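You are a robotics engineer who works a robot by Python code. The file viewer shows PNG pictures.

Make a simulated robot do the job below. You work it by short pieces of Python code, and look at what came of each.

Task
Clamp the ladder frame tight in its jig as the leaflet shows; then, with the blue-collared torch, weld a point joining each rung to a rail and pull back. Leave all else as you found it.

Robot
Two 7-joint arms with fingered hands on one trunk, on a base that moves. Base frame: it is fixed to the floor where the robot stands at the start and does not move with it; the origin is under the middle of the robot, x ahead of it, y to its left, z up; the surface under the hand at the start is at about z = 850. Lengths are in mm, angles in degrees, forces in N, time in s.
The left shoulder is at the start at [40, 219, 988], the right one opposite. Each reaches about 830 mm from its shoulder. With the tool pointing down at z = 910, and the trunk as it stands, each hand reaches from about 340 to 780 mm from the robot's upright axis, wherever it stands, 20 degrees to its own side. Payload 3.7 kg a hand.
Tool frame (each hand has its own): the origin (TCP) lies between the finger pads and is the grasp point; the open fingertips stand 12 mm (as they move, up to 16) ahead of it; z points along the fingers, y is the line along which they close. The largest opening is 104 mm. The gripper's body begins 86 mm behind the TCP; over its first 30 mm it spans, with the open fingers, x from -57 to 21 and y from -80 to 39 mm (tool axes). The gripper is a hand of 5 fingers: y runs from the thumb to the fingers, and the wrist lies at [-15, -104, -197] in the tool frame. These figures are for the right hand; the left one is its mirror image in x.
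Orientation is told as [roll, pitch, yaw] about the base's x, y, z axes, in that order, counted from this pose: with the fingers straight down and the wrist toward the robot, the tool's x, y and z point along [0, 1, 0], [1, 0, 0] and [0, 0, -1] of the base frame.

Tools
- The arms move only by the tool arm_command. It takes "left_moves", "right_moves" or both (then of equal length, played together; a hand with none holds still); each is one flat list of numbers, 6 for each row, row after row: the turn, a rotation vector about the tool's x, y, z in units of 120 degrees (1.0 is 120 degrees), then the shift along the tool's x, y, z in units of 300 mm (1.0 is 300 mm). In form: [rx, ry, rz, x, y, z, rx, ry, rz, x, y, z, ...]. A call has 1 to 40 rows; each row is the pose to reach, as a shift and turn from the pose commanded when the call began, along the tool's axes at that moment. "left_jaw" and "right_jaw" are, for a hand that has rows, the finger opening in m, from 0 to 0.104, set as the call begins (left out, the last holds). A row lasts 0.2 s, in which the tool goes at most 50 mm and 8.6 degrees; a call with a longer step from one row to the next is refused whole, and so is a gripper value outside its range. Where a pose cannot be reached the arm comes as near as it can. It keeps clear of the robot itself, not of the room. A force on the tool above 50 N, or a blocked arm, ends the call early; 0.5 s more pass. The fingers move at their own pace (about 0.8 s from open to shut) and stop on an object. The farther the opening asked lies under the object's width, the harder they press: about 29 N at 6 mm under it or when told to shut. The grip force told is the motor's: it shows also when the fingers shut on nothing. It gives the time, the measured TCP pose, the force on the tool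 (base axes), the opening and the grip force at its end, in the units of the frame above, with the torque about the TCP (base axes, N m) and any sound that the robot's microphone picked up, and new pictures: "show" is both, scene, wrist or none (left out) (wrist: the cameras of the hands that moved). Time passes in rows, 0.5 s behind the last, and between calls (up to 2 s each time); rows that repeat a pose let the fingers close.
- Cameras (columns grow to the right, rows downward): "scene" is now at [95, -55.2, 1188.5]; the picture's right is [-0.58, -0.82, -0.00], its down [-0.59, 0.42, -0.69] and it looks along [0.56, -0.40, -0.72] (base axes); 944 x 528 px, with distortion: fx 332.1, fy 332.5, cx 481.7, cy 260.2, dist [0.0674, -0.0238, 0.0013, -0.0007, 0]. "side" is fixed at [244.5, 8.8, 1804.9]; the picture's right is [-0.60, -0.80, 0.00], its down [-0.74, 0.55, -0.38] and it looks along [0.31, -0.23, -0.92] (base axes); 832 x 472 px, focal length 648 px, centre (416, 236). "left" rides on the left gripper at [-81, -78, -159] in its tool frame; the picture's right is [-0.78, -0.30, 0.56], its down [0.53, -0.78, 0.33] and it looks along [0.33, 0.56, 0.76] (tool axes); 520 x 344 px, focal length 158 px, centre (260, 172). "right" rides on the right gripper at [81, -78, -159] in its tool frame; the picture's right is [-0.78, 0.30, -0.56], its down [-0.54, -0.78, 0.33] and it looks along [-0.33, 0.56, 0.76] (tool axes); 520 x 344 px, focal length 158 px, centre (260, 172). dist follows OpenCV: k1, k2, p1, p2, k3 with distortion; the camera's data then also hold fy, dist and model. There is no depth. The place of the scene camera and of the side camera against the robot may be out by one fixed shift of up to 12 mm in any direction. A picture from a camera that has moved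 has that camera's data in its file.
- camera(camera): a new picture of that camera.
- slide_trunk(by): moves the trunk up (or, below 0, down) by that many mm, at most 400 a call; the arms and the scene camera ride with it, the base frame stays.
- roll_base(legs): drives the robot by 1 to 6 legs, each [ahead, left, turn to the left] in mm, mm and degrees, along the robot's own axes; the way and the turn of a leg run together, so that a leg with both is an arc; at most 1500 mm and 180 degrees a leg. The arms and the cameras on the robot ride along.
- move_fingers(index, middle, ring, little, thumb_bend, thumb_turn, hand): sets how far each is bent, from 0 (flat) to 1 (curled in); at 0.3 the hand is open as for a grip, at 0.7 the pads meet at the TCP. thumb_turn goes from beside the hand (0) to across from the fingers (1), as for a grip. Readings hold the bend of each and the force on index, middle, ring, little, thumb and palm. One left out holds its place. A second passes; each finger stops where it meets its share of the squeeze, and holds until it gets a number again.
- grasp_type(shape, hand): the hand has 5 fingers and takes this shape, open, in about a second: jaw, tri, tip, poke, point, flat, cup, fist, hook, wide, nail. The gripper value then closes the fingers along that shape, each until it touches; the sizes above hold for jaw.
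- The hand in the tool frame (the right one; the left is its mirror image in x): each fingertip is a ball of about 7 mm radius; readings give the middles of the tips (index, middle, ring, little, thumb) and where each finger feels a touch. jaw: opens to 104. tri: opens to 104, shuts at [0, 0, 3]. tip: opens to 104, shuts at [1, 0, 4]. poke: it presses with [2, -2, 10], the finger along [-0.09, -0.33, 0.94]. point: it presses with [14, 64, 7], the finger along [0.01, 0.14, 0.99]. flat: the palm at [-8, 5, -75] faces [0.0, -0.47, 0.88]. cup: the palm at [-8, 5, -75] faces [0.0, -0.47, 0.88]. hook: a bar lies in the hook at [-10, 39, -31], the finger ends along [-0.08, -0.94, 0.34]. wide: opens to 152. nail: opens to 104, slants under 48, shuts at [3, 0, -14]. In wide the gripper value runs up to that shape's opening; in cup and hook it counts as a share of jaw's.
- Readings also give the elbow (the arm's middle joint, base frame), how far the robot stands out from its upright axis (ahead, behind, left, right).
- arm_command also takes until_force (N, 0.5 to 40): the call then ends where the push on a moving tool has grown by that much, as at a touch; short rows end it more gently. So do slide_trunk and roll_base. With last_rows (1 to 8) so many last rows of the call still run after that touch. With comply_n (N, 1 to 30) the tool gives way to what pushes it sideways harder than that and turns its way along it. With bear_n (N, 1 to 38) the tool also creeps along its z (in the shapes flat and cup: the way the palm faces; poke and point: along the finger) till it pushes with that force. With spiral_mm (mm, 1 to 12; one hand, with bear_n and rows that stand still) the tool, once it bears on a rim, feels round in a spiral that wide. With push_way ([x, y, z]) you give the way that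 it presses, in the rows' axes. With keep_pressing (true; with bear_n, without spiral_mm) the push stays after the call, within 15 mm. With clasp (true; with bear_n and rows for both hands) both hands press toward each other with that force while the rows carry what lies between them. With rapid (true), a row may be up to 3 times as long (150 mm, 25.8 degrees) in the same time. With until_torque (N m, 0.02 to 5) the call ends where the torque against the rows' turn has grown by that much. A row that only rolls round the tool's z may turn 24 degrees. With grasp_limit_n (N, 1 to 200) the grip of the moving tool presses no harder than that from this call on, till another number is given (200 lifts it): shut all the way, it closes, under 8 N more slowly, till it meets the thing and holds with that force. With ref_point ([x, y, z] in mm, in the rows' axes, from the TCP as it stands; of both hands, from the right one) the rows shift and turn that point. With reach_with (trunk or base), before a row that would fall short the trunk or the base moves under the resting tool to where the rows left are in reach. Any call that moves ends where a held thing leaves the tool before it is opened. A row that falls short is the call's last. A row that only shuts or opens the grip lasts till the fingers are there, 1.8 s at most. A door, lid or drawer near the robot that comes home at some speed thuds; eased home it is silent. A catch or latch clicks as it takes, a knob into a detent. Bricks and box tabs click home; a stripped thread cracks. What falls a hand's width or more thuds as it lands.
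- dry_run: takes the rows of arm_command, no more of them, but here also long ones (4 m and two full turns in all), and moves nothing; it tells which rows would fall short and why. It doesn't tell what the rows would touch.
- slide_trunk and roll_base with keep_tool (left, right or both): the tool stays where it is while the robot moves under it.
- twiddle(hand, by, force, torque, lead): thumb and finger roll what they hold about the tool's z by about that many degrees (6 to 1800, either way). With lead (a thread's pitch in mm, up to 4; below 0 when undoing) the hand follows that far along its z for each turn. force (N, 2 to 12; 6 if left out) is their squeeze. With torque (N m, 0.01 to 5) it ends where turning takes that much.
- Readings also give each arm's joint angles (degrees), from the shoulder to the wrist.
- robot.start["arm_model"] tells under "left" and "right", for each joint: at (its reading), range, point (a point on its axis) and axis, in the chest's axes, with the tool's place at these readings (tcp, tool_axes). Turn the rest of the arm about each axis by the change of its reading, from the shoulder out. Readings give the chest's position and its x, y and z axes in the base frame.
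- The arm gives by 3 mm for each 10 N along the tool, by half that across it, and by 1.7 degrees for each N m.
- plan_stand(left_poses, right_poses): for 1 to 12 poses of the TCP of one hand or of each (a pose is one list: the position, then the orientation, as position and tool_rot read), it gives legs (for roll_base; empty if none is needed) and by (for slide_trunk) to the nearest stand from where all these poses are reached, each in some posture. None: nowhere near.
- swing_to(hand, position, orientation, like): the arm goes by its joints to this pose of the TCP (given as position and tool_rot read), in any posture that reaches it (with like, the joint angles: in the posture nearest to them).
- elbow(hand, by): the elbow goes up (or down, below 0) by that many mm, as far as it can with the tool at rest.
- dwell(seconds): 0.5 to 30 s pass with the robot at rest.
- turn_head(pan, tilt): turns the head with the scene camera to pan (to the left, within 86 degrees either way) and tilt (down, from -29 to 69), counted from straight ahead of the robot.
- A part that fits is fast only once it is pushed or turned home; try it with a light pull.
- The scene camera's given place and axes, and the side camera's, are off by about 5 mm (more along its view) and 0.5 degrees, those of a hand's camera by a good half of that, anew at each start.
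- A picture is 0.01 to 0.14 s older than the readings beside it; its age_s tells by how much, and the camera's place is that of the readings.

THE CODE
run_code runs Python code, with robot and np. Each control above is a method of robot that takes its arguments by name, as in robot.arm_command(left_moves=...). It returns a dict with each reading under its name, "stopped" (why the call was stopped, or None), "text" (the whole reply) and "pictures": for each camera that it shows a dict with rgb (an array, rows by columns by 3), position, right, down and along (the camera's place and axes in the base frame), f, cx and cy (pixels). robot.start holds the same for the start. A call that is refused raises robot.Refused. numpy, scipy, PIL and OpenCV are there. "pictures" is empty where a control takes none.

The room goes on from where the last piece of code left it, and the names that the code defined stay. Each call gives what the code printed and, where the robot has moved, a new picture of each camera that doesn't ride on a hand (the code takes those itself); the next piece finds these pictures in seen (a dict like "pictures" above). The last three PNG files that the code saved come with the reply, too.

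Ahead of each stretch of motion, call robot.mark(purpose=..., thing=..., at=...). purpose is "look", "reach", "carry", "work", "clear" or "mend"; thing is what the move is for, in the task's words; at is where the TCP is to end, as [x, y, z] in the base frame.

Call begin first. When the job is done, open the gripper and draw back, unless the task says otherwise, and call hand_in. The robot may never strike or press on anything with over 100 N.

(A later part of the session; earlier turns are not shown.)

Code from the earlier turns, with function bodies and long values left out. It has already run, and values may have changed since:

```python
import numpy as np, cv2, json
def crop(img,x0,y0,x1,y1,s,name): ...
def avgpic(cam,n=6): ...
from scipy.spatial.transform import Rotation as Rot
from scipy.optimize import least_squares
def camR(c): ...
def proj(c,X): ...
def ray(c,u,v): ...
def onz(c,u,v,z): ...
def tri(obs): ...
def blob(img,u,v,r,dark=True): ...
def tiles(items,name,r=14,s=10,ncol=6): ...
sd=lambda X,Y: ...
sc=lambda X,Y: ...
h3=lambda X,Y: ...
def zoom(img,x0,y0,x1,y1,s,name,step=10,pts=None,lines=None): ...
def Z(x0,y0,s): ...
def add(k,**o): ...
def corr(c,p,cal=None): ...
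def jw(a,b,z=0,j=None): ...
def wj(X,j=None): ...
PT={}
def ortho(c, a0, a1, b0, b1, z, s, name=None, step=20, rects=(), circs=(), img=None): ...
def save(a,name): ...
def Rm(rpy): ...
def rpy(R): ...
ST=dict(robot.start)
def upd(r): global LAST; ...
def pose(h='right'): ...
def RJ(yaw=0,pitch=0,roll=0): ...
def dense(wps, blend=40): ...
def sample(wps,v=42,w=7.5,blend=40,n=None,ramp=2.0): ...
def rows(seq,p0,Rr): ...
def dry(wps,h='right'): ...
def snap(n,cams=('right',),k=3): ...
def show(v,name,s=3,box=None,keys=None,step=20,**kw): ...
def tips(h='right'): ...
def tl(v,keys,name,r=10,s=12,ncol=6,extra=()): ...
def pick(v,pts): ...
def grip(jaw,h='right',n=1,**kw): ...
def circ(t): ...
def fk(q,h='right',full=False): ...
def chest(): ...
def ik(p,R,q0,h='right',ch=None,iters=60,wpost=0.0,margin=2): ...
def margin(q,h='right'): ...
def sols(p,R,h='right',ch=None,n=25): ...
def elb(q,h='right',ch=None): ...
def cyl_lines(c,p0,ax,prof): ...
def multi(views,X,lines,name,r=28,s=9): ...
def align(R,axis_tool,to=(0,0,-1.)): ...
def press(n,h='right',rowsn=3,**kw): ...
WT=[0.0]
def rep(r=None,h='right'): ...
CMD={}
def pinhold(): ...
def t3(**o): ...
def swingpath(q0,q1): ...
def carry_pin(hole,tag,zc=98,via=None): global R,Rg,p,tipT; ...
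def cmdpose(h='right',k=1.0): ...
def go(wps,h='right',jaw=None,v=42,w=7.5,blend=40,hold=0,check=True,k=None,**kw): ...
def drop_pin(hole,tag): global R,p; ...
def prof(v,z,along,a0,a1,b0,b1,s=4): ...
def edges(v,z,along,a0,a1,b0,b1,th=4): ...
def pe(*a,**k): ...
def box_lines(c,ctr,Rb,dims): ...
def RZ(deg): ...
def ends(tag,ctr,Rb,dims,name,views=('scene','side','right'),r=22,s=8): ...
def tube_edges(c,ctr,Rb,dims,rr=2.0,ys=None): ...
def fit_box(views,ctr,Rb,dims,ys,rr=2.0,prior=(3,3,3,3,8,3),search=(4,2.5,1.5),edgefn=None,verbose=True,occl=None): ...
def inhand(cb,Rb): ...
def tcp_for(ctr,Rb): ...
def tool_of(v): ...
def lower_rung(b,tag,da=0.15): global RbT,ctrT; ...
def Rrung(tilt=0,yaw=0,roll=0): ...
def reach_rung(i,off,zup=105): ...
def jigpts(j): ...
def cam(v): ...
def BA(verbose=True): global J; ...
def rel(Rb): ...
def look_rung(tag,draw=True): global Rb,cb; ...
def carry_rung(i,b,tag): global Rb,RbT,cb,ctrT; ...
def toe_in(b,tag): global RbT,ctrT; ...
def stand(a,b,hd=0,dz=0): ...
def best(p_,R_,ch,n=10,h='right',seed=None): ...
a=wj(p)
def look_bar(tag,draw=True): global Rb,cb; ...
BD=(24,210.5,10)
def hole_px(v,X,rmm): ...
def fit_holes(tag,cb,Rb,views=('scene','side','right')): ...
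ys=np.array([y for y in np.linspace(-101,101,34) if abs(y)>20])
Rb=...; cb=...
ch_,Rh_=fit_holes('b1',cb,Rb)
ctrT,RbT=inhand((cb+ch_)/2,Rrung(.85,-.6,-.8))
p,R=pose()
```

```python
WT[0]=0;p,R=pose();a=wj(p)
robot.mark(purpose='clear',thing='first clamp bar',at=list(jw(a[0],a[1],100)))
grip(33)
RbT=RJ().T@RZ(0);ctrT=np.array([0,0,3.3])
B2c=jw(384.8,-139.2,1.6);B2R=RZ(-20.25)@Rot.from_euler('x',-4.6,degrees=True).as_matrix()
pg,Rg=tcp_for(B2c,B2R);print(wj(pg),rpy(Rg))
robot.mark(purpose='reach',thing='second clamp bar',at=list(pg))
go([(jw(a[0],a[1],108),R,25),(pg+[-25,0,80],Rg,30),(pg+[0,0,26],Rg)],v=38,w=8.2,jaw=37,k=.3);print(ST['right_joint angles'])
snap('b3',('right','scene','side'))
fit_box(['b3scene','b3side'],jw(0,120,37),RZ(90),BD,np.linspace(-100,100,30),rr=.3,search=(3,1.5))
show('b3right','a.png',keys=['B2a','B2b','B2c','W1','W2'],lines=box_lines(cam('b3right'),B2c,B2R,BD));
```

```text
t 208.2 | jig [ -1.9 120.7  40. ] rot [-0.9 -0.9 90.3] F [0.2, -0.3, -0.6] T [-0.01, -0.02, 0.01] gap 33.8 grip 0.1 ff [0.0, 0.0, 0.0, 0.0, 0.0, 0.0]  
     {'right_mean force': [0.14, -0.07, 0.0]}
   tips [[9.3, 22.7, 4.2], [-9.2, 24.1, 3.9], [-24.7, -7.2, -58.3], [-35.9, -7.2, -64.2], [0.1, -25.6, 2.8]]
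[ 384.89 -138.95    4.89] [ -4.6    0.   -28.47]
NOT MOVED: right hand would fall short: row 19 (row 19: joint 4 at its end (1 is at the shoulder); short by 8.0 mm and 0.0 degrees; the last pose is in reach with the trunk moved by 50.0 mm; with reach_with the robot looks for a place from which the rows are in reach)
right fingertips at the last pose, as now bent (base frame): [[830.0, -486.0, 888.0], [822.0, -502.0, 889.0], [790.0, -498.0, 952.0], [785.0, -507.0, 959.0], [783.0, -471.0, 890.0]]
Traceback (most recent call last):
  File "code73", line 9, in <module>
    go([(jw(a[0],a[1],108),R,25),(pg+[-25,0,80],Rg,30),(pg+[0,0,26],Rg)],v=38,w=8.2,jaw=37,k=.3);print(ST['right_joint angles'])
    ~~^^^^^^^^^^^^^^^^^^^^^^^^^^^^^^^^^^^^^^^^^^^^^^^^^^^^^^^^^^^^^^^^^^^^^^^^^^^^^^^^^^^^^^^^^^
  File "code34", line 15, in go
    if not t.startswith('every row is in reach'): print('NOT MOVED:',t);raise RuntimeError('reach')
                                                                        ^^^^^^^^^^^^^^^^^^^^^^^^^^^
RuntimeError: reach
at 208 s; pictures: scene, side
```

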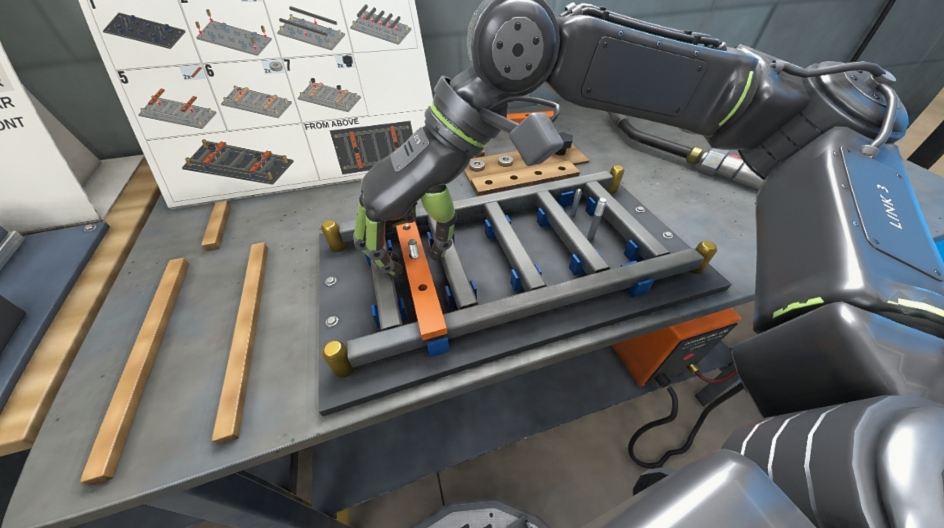

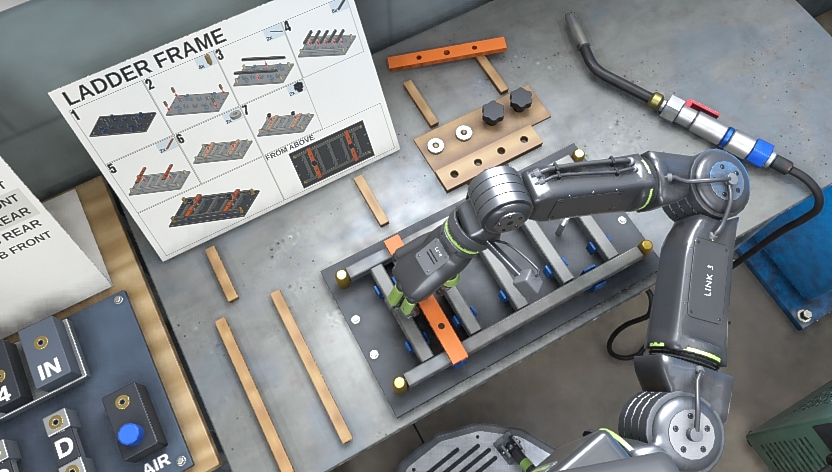

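```python
robot.mark(purpose='clear',thing='first clamp bar',at=list(pose()[0]+[0,0,50]))
r=upd(robot.slide_trunk(by=50));rep(r);CMD['right']=None;print(r['chest position'])
RbT=RJ(0,-3).T@RZ(0);ctrT=np.array([0,0,3.3])
pg,Rg=tcp_for(B2c,B2R);print(wj(pg),rpy(Rg))
for dz in(0,26,60): print(dz,best(pg+[0,0,dz],Rg,chest()))
p,R=pose();a=wj(p)
robot.mark(purpose='reach',thing='second clamp bar',at=list(pg))
go([(jw(a[0]+5,a[1]-3,112),R,15),(pg+[-25,10,75],Rg,30),(pg+[0,0,26],Rg)],v=38,w=8.2,jaw=37,k=.3);print(ST['right_joint angles'])
snap('b3',('right','scene','side'))
fit_box(['b3scene','b3side'],jw(0,120,37),RZ(90),BD,np.linspace(-100,100,30),rr=.3,search=(3,1.5))
show('b3right','a.png',keys=['B2a','B2b','B2c','W1','W2'],lines=box_lines(cam('b3right'),B2c,B2R,BD));
```

```text
t 209.4 | jig [ -1.5 119.6  89.8] rot [-0.9 -0.9 90.3] F [-0.3, -0.3, -0.2] T [0.0, 0.0, -0.02] gap 33.8 grip 0.2 ff [0.0, 0.0, 0.0, 0.0, 0.0, 0.0]  
[85.9, -71.2, 1032.3]
[ 384.73 -138.89    4.88] [ -4.61  -2.99 -28.23]
0 [ 88.09  29.46 -74.52  34.1   51.4  -65.22  34.72]
26 [ 95.3   29.29 -90.72  32.71  65.1  -63.49  35.38]
60 [ 102.51   26.92 -106.71   29.05   80.31  -62.11   33.2 ]
t 213.6 | jig [ 386.1 -136.5   29.7] rot [ -4.6  -3.1 -19.8] F [0.7, 0.1, 0.9] T [0.02, 0.01, 0.05] gap 37.1 grip 0.0 ff [0.0, 0.0, 0.0, 0.1, 0.0, 0.0]  
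[96.4, 29.6, -93.9, 33.9, 67.2, -63.1, 36.5]
fit n [70, 70] med 0.09 ctr [ -0.3  120.58  39.5 ] rot(a,b,z) [-3.65  4.25 89.54] dx [-0.22  0.62  2.5   0.38  5.03 -0.4 ]
at 214 s; pictures: scene, side, a.png
```

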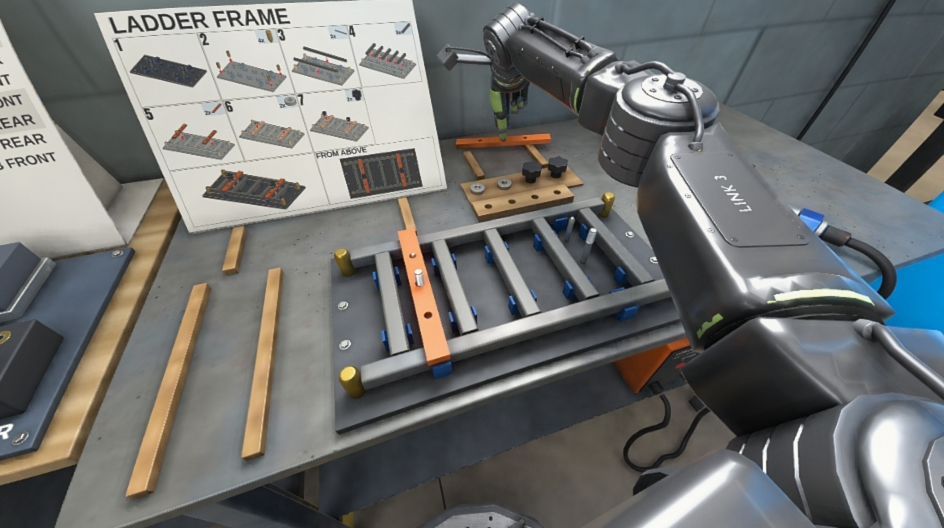

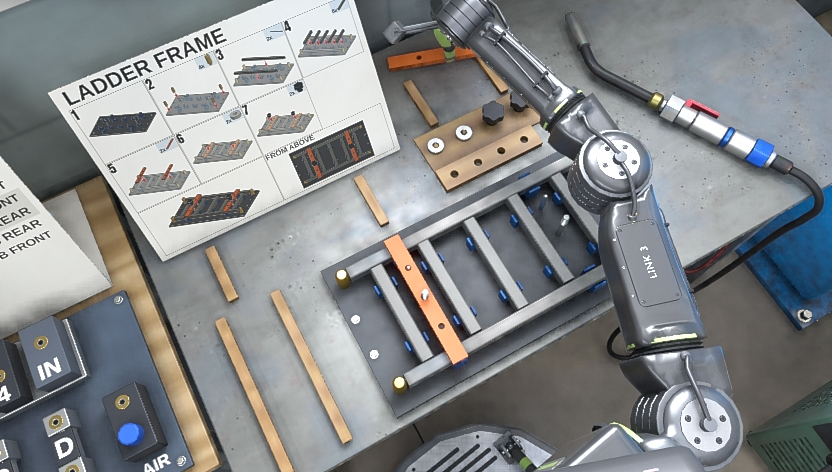

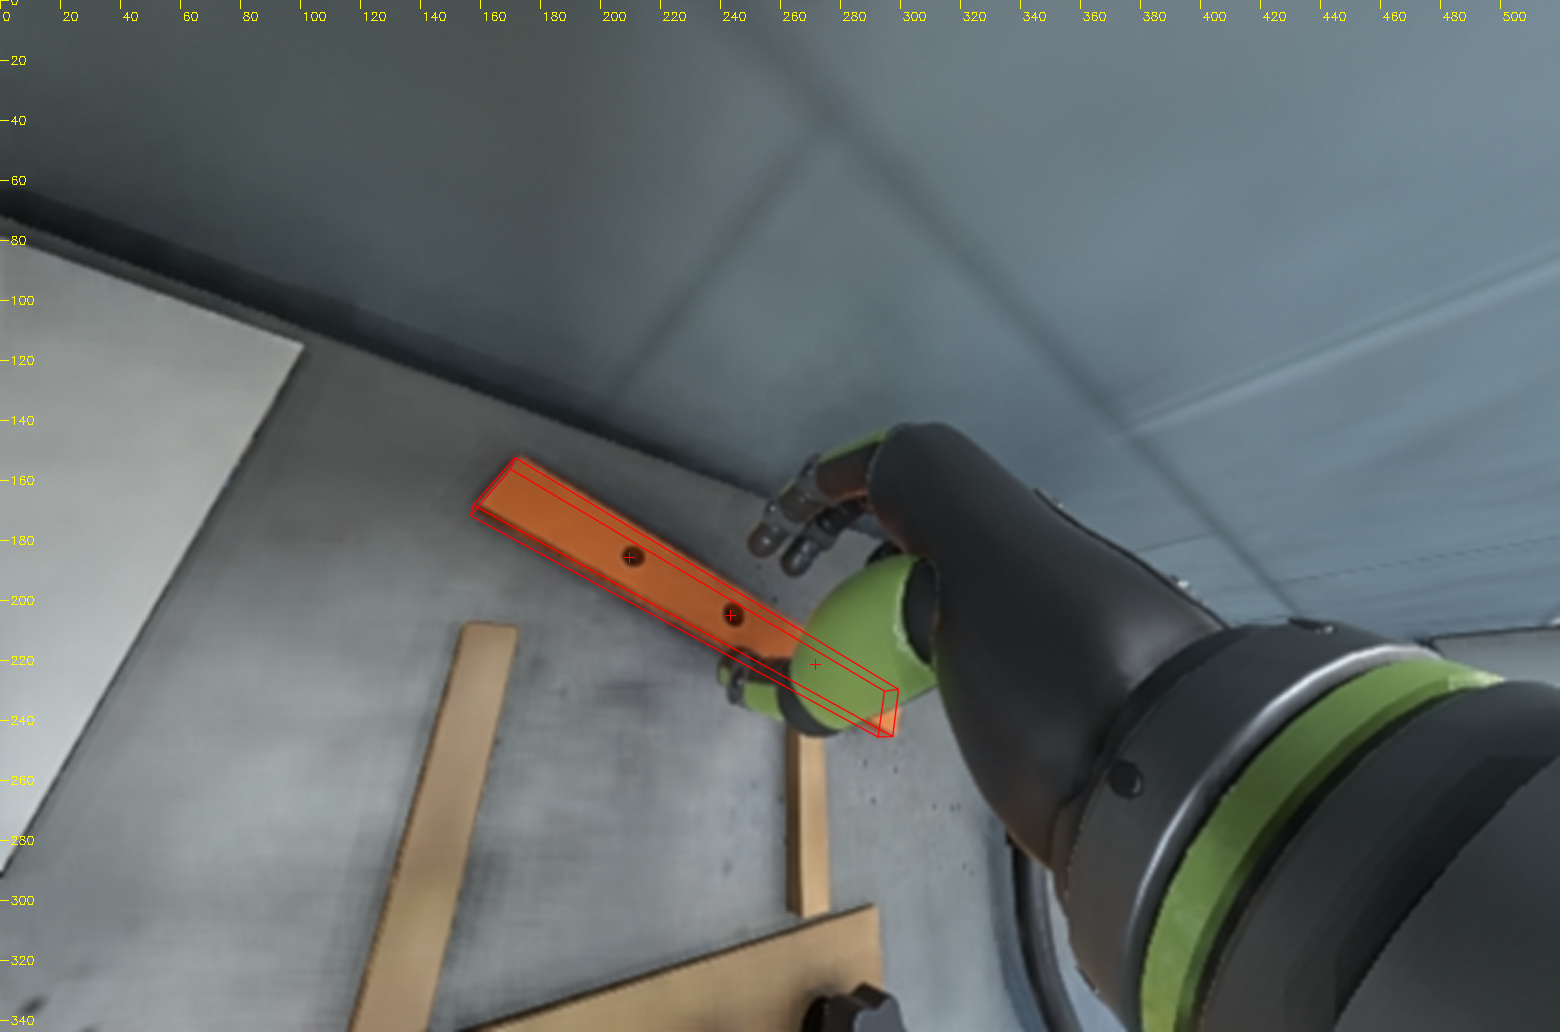

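```python
u1=hole_px('b3scene',jw(-50,120.5,43),4.5);u2=hole_px('b3side',jw(-50,120.5,43),4.5)
X,e=t3(b3scene=u1,b3side=u2);print(wj(X),e)
ends('b3',jw(0,120.5,37),RZ(89.6),BD,'a.png',views=('scene','side'),r=22,s=8)
go([(pg+RZ(0)@[0,-.7,0],Rg)],v=14,k=.5)
r=grip(15,grasp_limit_n=22,n=3)
```

```text
[-49.32 121.17  42.45] [array([ 0.1, -0.1]), array([-0.1,  0.1])]
t 214.7 | jig [ 386.2 -139.8    4.7] rot [ -4.6  -3.1 -19.8] F [0.2, -0.9, 0.6] T [0.02, -0.02, -0.02] gap 37.1 grip 0.1 ff [0.0, 0.0, 0.0, 0.1, 0.0, 0.1]  
t 216.2 | jig [ 386.  -139.7    4.4] rot [ -4.5  -2.9 -19.9] F [0.3, 0.3, 0.5] T [-0.02, 0.0, 0.0] gap 20.6 grip 22.3 ff [9.4, 9.0, 0.0, 0.0, 19.1, 0.1]  
     {'right_mean force': [-0.05, -0.07, -0.08], 'right_touch': [[7.8, 12.2, 2.7], [-8.1, 11.2, 2.9], None, None, [-0.3, -12.4, 1.6]]}
   tips [[8.0, 15.8, 3.9], [-8.3, 15.7, 2.7], [-24.3, -6.7, -58.9], [-36.0, -7.9, -64.5], [0.2, -16.9, 1.4]]
at 216 s; pictures: scene, side, a.png
```

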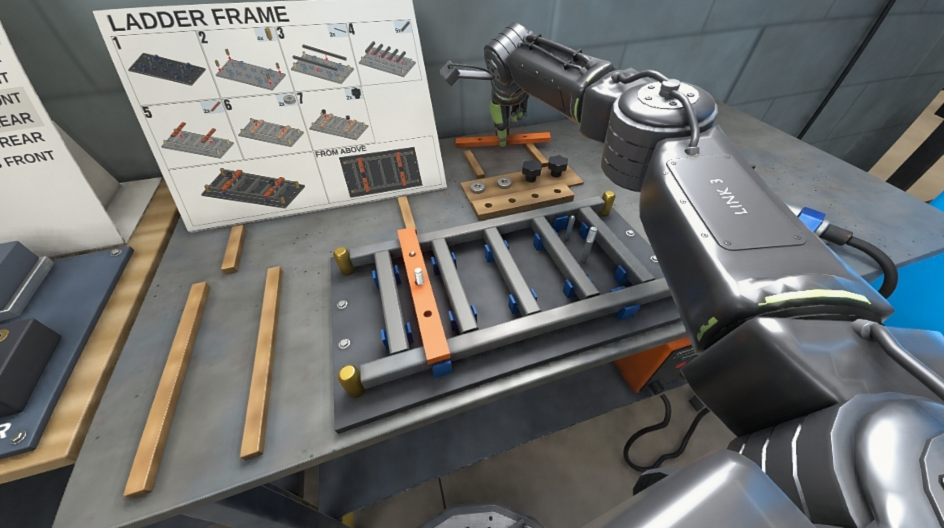

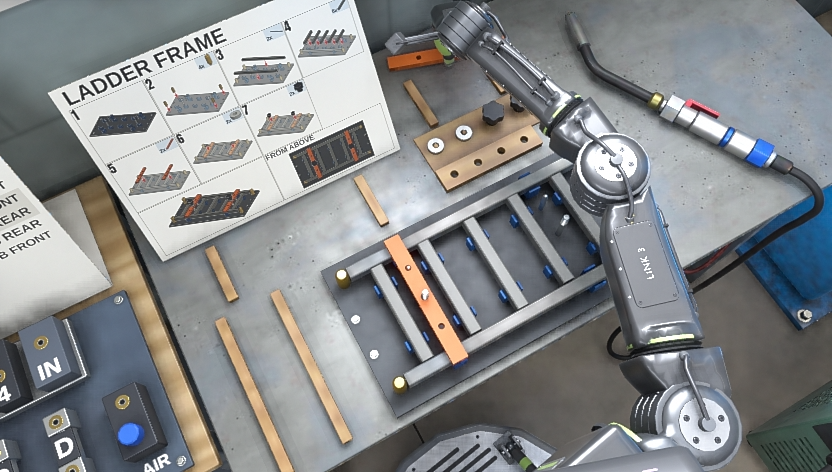

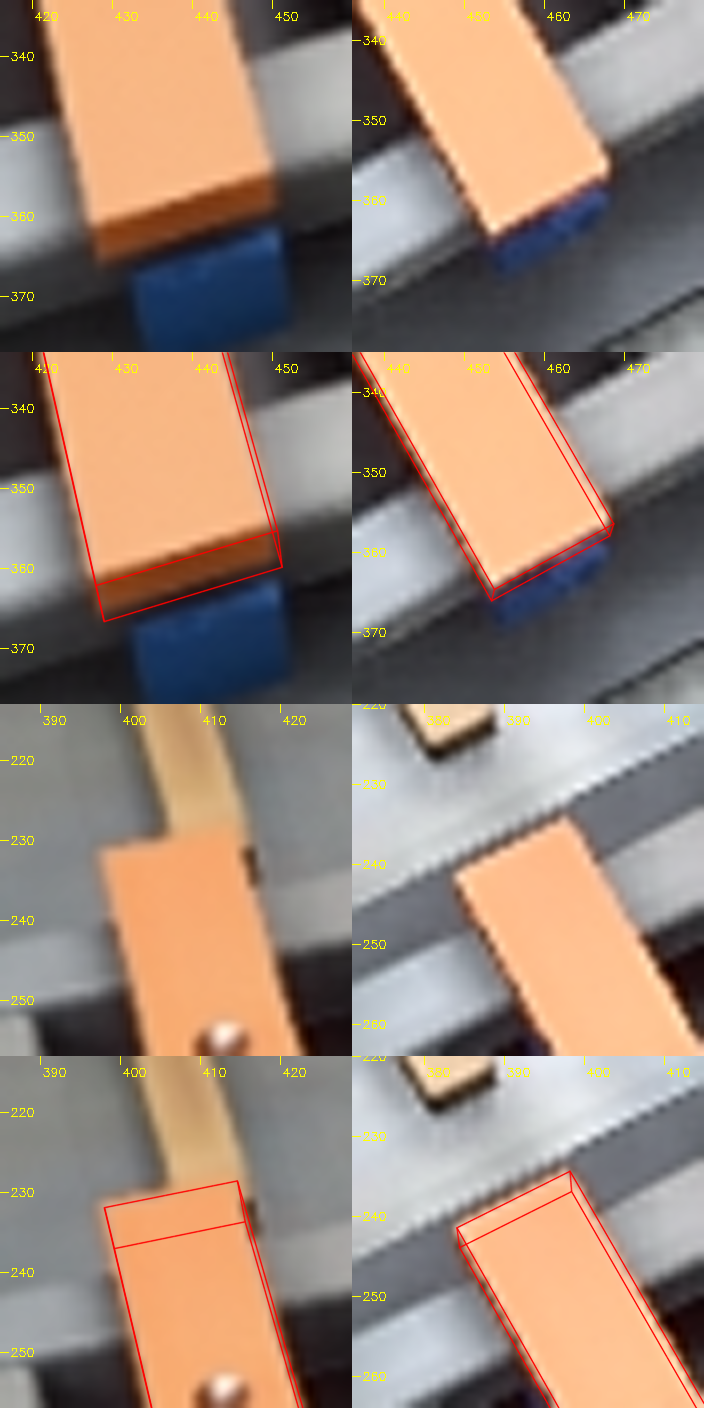

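```python
p,R=cmdpose('right',.35);ctrT=R.T@(B2c-p);RbT=R.T@B2R;print(ctrT)
WT[0]=4.0
robot.mark(purpose='carry',thing='second clamp bar',at=list(tcp_for(jw(0,-120,37),RZ(90))[0]))
go([tcp_for(B2c+[-6,2,62],RZ(-20))+(22,),tcp_for(jw(250,-135,100),RZ(15))+(40,),tcp_for(jw(0,-120,108),RZ(90))+(16,),tcp_for(jw(0,-120,78),RZ(90))],v=36,w=8,hold=1,k=.35)
print(ST['right_joint angles'])
snap('b4',('right','scene','side'));p,R=pose();print('ctr',wj(p+R@ctrT))
ys=np.array([y for y in np.linspace(-101,101,34) if abs(y)>20])
cb,Rb=fit_box(['b4scene','b4side','b4right'],p+R@ctrT,R@RbT,BD,ys,rr=.3,prior=(2,2,2,3,3,2),search=(5,3,1.5));print(rel(Rb))
ch_,Rh_=fit_holes('b4',cb,Rb)
ends('b4',ch_,Rh_,BD,'a.png')
```

```text
[ 0.51 -0.66  3.05]
t 221.0 | jig [   1.1 -119.    80.7] rot [ 0.  -3.3 90.1] F [0.4, -0.1, -4.4] T [-0.02, -0.04, -0.01] gap 18.9 grip 19.0 ff [8.6, 7.3, 0.0, 0.0, 15.8, 0.0]  
     {'right_touch': [[9.1, 11.3, 4.3], [-10.3, 11.7, 3.3], None, None, [-0.1, -13.7, 3.2]]}
[94.3, 87.5, -75.5, 107.5, 130.5, -86.1, -56.5]
ctr [   0.6  -119.46   77.61]
fit n [97, 98, 49] med 0.19 ctr [   1.39 -120.38   76.26] rot(a,b,z) [-0.14 -0.4  90.27] dx [ 0.65 -1.03 -1.34 -0.31  0.17  0.2 ]
[ 0.16 -0.34  0.27]
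[('b4scene', 50, [0.1, 0.1]), ('b4side', 50, [-0.2, -0.4]), ('b4right', 50, [-0.7, -0.7]), ('b4right', 0, [-0.8, -0.4])]
holes: [   1.23 -120.33   76.86] [ 0.16 -0.65  0.14]
at 221 s; pictures: scene, side, b.png, a.png
```

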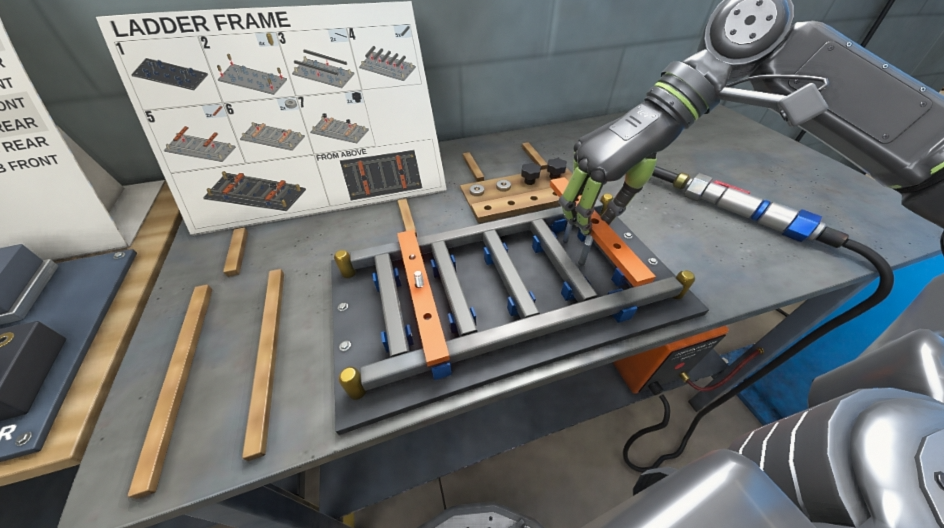

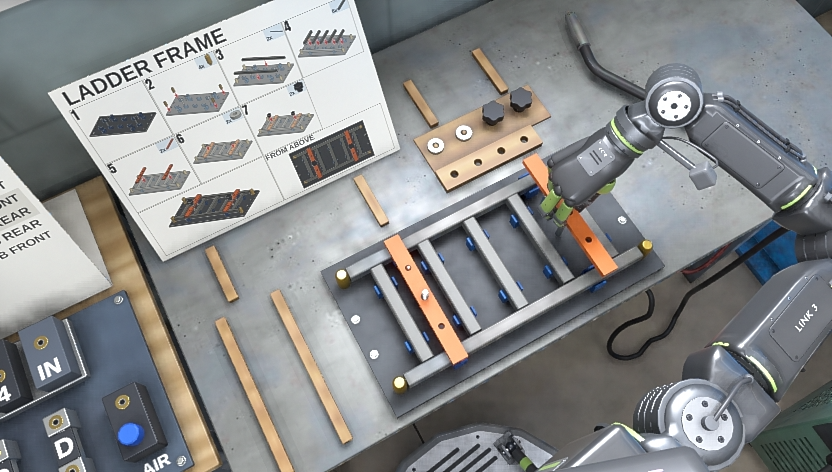

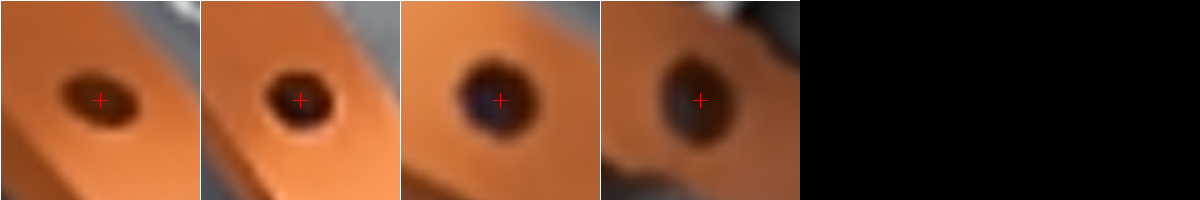

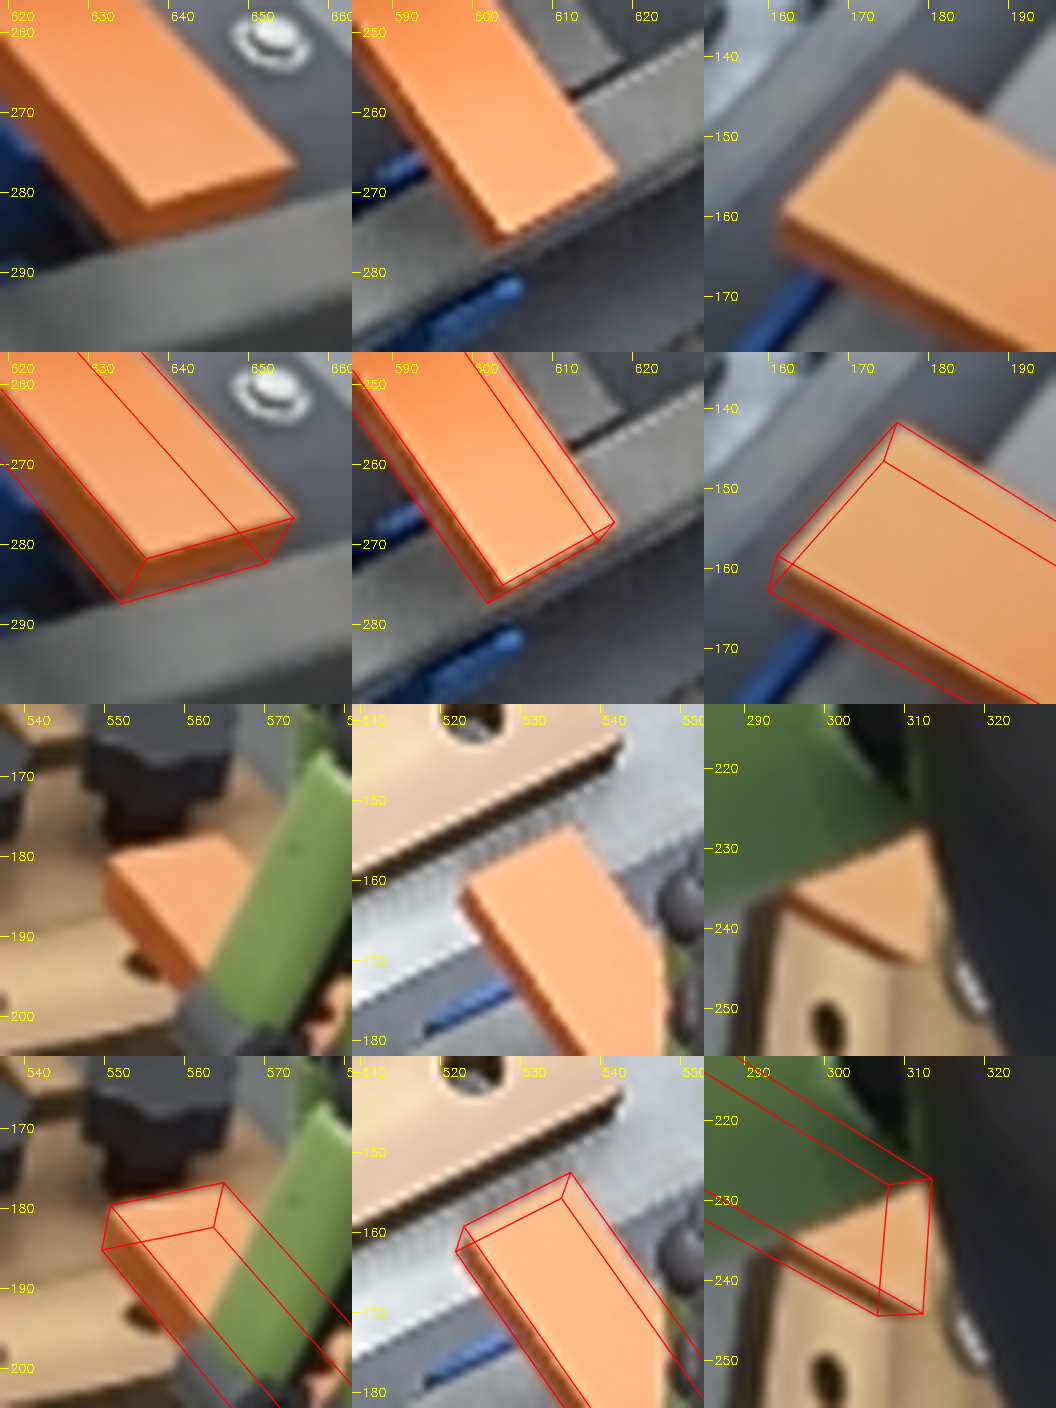

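```python
ctrT,RbT=inhand((cb+ch_)/2,Rrung(-.5,.2,0))
r=go([tcp_for(jw(0,-120,72.5),RZ(90))+(1.5,),tcp_for(jw(0,-120,33),RZ(90))],v=4,w=2,until_force=6,k=1)
p,R=pose();print('ctr',wj(p+R@ctrT))
snap('b5',('right','scene','side'))
ends('b5',jw(0,-120,37),RZ(90),BD,'a.png')
```

```text
t 224.3 | jig [  -0.6 -120.3   41.1] rot [ 0.6 -3.  90. ] F [1.2, -0.1, -1.5] T [-0.01, 0.02, 0.05] gap 18.9 grip 18.1 ff [9.0, 8.1, 0.1, 0.0, 16.8, 0.1] | stop stopped in row 13 (right hand): the force on the tool changed by as much as was asked; the commanded pose now lies on the row's line, as far along as the tool got
     {'right_touch': [[9.5, 11.2, 4.2], [-10.0, 11.4, 3.1], None, None, [-0.4, -12.6, 2.5]]}
ctr [  -0.46 -121.74   36.97]
at 224 s; pictures: scene, side, a.png
```

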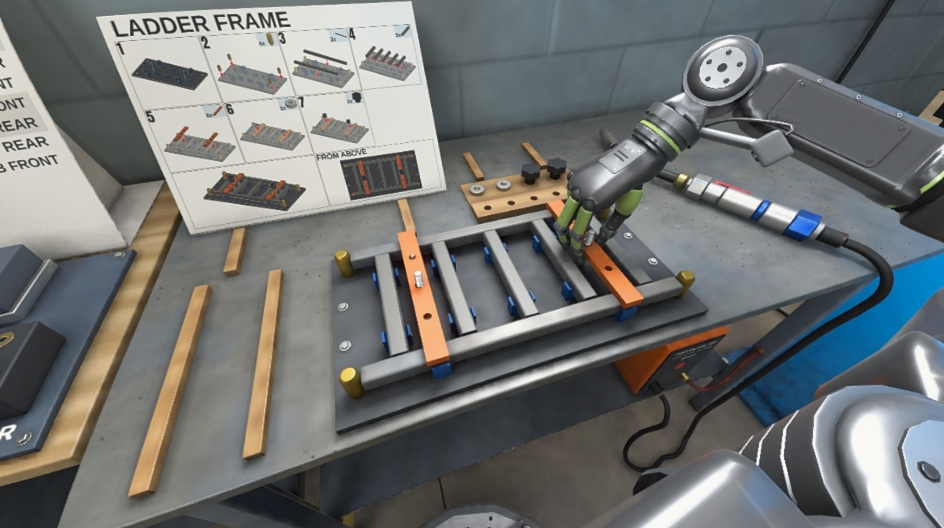

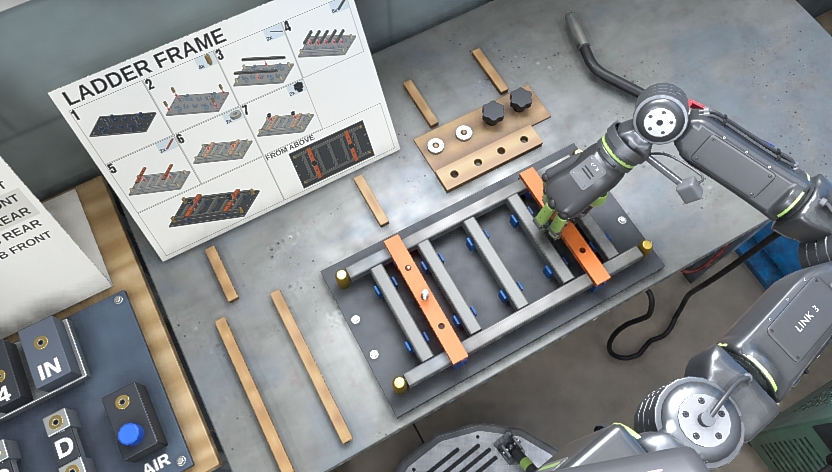

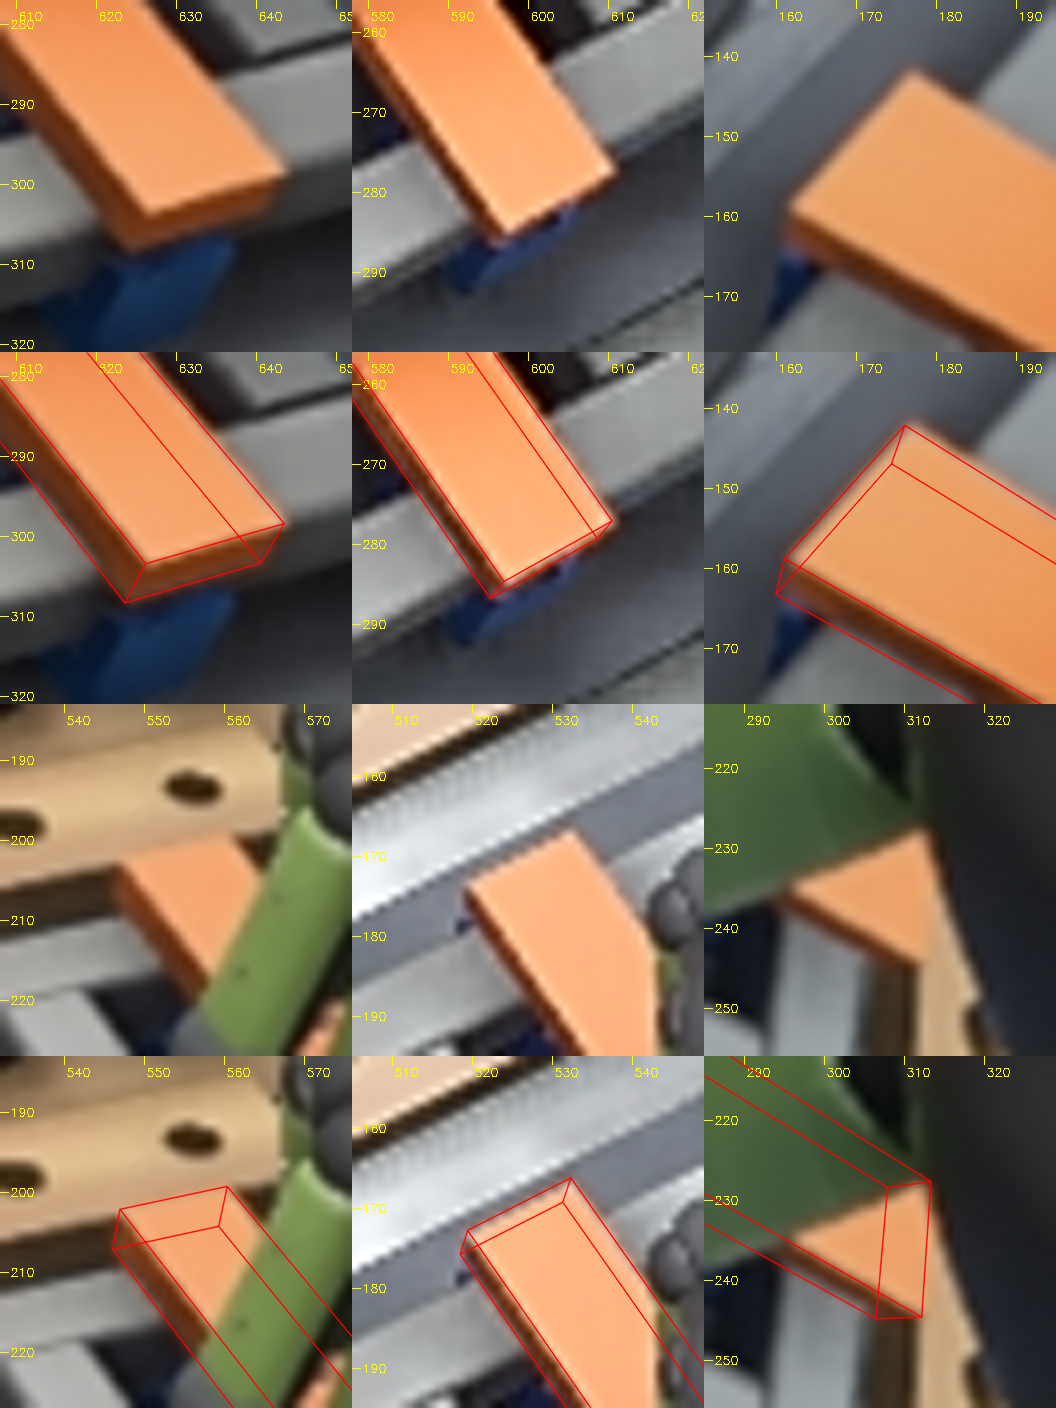

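```python
WT[0]=0;p,R=pose();a=wj(p)
robot.mark(purpose='clear',thing='second clamp bar',at=list(jw(a[0],a[1],100)))
grip(33)
W1=wj(PT['W1']);W2=wj(PT['W2']);print(W1,W2)
robot.mark(purpose='reach',thing='first washer',at=list(jw(W1[0],W1[1],4)))
Rw=RJ(0,-1.5)
go([(jw(a[0],a[1],100),R,25),(jw(W1[0],W1[1],75),Rw,28),(jw(W1[0],W1[1],16),Rw)],v=38,w=8.2,jaw=38,k=.3)
go([(jw(W1[0],W1[1],0),Rw)],v=3,until_force=2,k=.35)
print([wj(t).round(1) for t in tips()[[0,1,4]]])
```

```text
t 225.6 | jig [  -0.6 -118.5   39.7] rot [ 0.5 -3.1 90. ] F [0.3, 0.0, 0.7] T [-0.02, -0.02, 0.0] gap 34.6 grip 0.0 ff [0.0, 0.0, 0.1, 0.0, 0.0, 0.0]  
     {'right_mean force': [-0.06, 0.16, 0.19]}
   tips [[8.1, 24.3, 4.2], [-7.5, 24.2, 4.0], [-25.2, -7.2, -57.1], [-37.6, -7.6, -63.4], [0.3, -25.0, 2.9]]
[231.47 -30.     2.68] [230.37 -84.11   2.73]
t 229.9 | jig [232.  -30.9  16.8] rot [ 0.2 -1.3 -0.2] F [-0.3, 0.3, 0.3] T [0.0, 0.05, -0.03] gap 37.5 grip 0.0 ff [0.0, 0.0, 0.1, 0.0, 0.0, 0.0]  
t 231.8 | jig [230.1 -31.9   6.3] rot [ 0.3 -1.3 -0.1] F [-0.1, -0.2, 2.0] T [0.04, 0.04, -0.02] gap 36.2 grip 0.0 ff [0.1, 0.0, 0.0, 0.1, 1.1, 0.1] | stop stopped in row 7 (right hand): the force on the tool changed by as much as was asked; the commanded pose now lies on the row's line, as far along as the tool got
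     {'right_touch': [None, None, None, None, [2.9, -29.9, 12.5]]}
[array([256.2, -24.1,   2.8]), array([255.9, -39.2,   2.9]), array([203.6, -32.4,   3.1])]
at 232 s; pictures: scene, side
```

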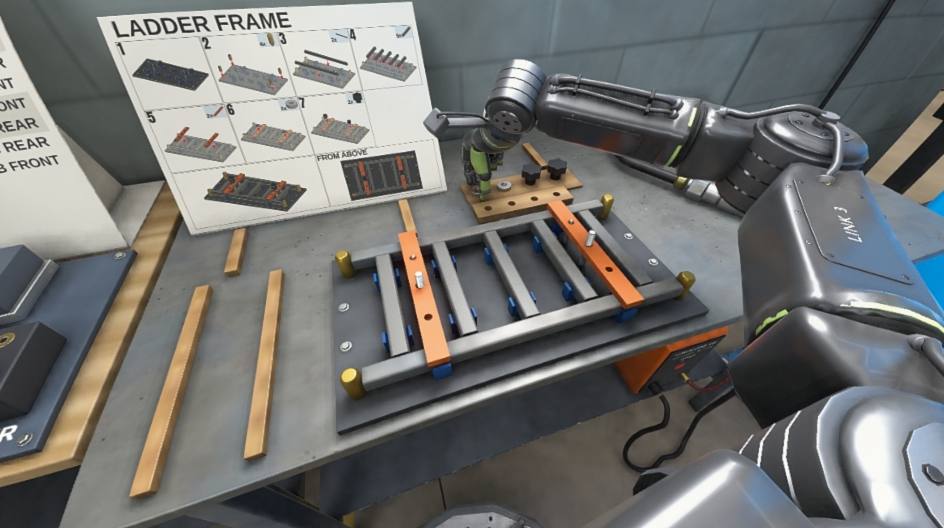

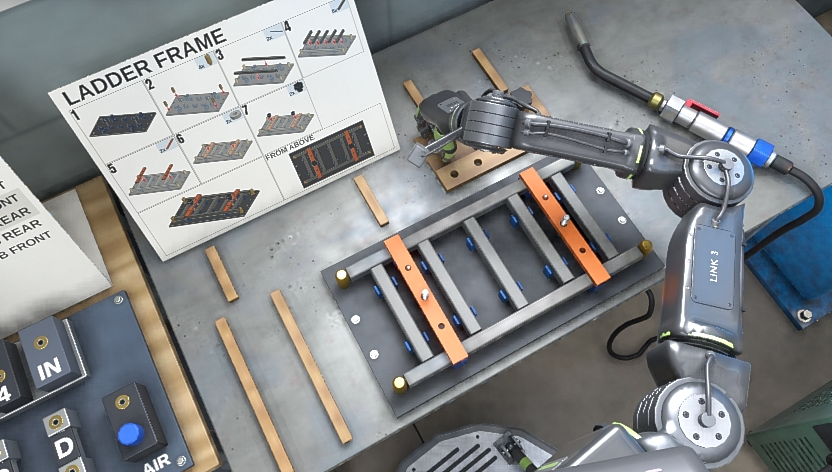

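```python
p,R=pose()
Rn=RJ(0,1.0);tgt=p+RZ(0)@[.7,1.2,0]
r=upd(robot.arm_command(right_moves=rows([(tgt,Rn)]*2,p,R),bear_n=3,push_way=[0,0,1]));rep(r);CMD['right']=None
print([wj(t).round(1) for t in tips()[[0,1,4]]])
r=grip(14,grasp_limit_n=9,n=3,bear_n=2)
print([wj(t).round(1) for t in tips()[[0,1,4]]])
snap('w1',('right','scene'))
def wl(c,X,ax=(0,0,-1)): return cyl_lines(c,X,ax,[(0,14),(9,14)])+cyl_lines(c,X,ax,[(0,5.3)])[:1]
multi(['w1scene','w1right'],PT['W1'],lambda c:wl(c,PT['W1']),'a.png',r=25,s=10)
```

```text
t 232.4 | jig [230.1 -29.6   6.1] rot [-0.7  0.7 -0.3] F [1.2, 0.3, 1.6] T [0.01, -0.07, -0.03] gap 37.1 grip 0.0 ff [1.9, 0.0, 0.0, 0.0, 0.0, 0.1]  
     {'right_touch': [[11.0, 27.4, 11.9], None, None, None, None]}
[array([256.1, -21.9,   1.6]), array([255.7, -37. ,   2. ]), array([203.5, -30. ,   3.8])]
t 233.8 | jig [230.3 -29.7   5.8] rot [-0.7  0.7 -0.3] F [-1.1, 0.3, 1.9] T [0.0, 0.0, -0.02] gap 23.5 grip 8.8 ff [3.4, 3.1, 0.1, 0.0, 6.9, 0.1]  
     {'right_mean force': [-0.13, 0.0, 1.83], 'right_touch': [[5.9, 14.1, 3.8], [-6.6, 13.4, 4.3], None, None, [1.5, -11.7, 4.3]]}
   tips [[7.9, 18.1, 4.5], [-9.3, 18.2, 3.4], [-25.1, -6.8, -62.6], [-36.2, -7.6, -68.7], [-0.2, -16.7, 2.1]]
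[array([248.4, -21.9,   1. ]), array([248.4, -39.1,   2.3]), array([213.6, -29.8,   3.9])]
at 234 s; pictures: scene, side, a.png
```

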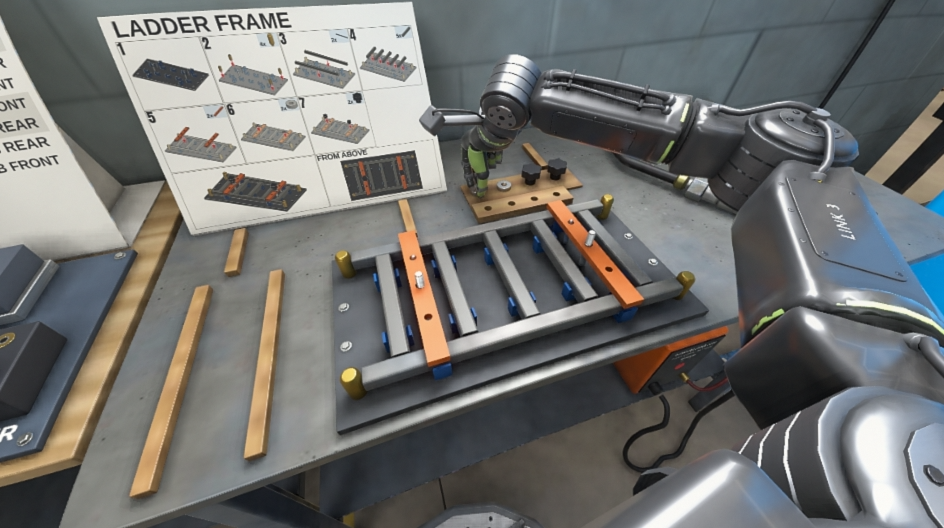

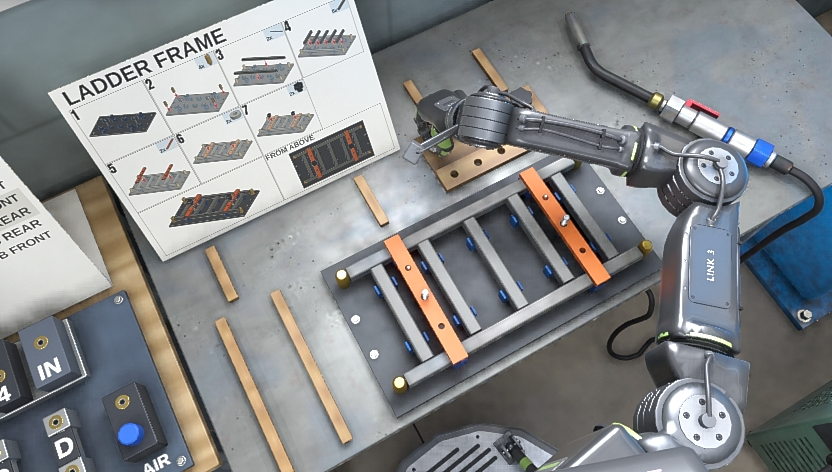

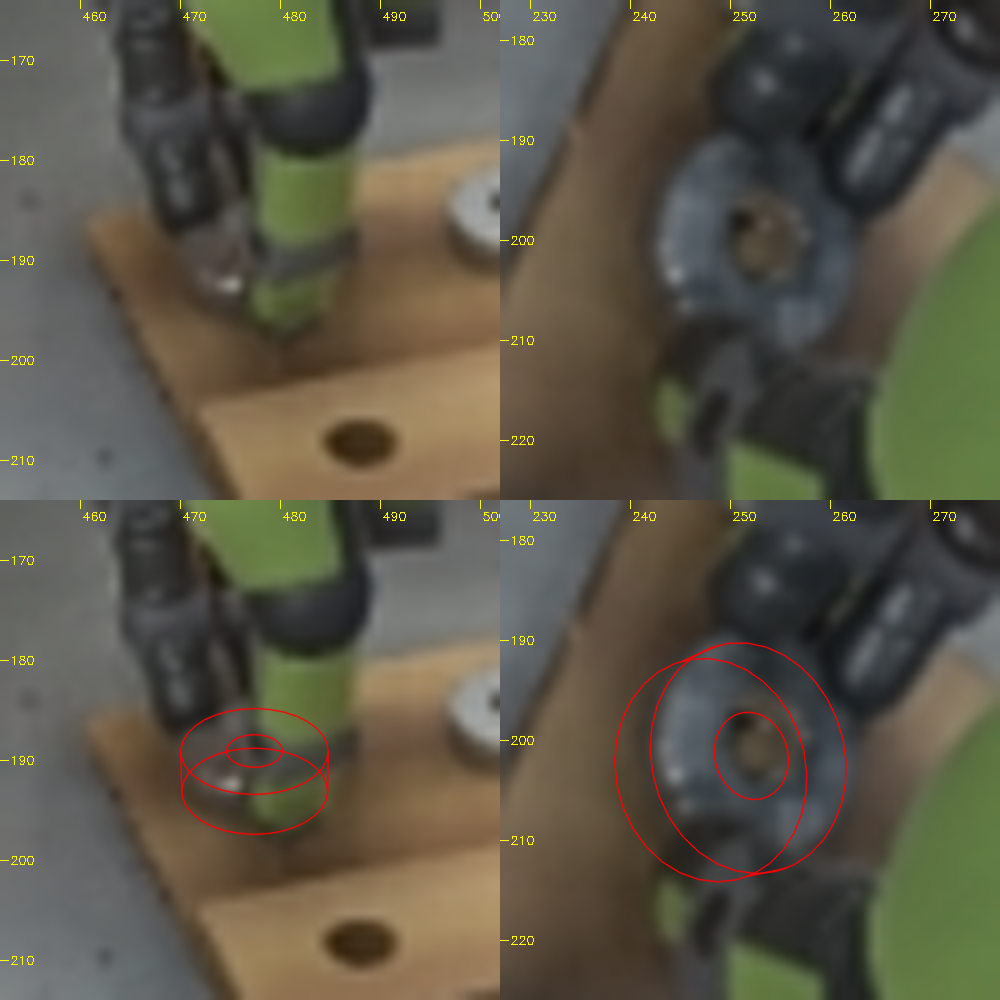

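```python
rep()
print(ST['right_fingertips'],ST['right_touch'],ST['right_joint angles'])
```

```text
t 233.8 | jig [230.3 -29.7   5.8] rot [-0.7  0.7 -0.3] F [-1.1, 0.3, 1.9] T [0.0, 0.0, -0.02] gap 23.5 grip 8.8 ff [3.4, 3.1, 0.1, 0.0, 6.9, 0.1]  
     {'right_mean force': [-0.13, 0.0, 1.83], 'right_touch': [[5.9, 14.1, 3.8], [-6.6, 13.4, 4.3], None, None, [1.5, -11.7, 4.3]]}
[[7.9, 18.1, 4.5], [-9.3, 18.2, 3.4], [-25.1, -6.8, -62.6], [-36.2, -7.6, -68.7], [-0.2, -16.7, 2.1]] [[5.9, 14.1, 3.8], [-6.6, 13.4, 4.3], None, None, [1.5, -11.7, 4.3]] [91.2, 52.8, -86.0, 94.3, 62.3, -72.2, 53.2]
at 234 s; pictures: none, as the robot has not moved
```

```python
snap('w1',('right','scene','side'))
show('w1scene','a.png',s=2,keys=[],step=50)
show('w1side','b.png',s=2,keys=[],step=50)
show('w1right','c.png',s=3,keys=[],step=50)
```

```text
at 234 s; pictures: a.png, b.png, c.png
```

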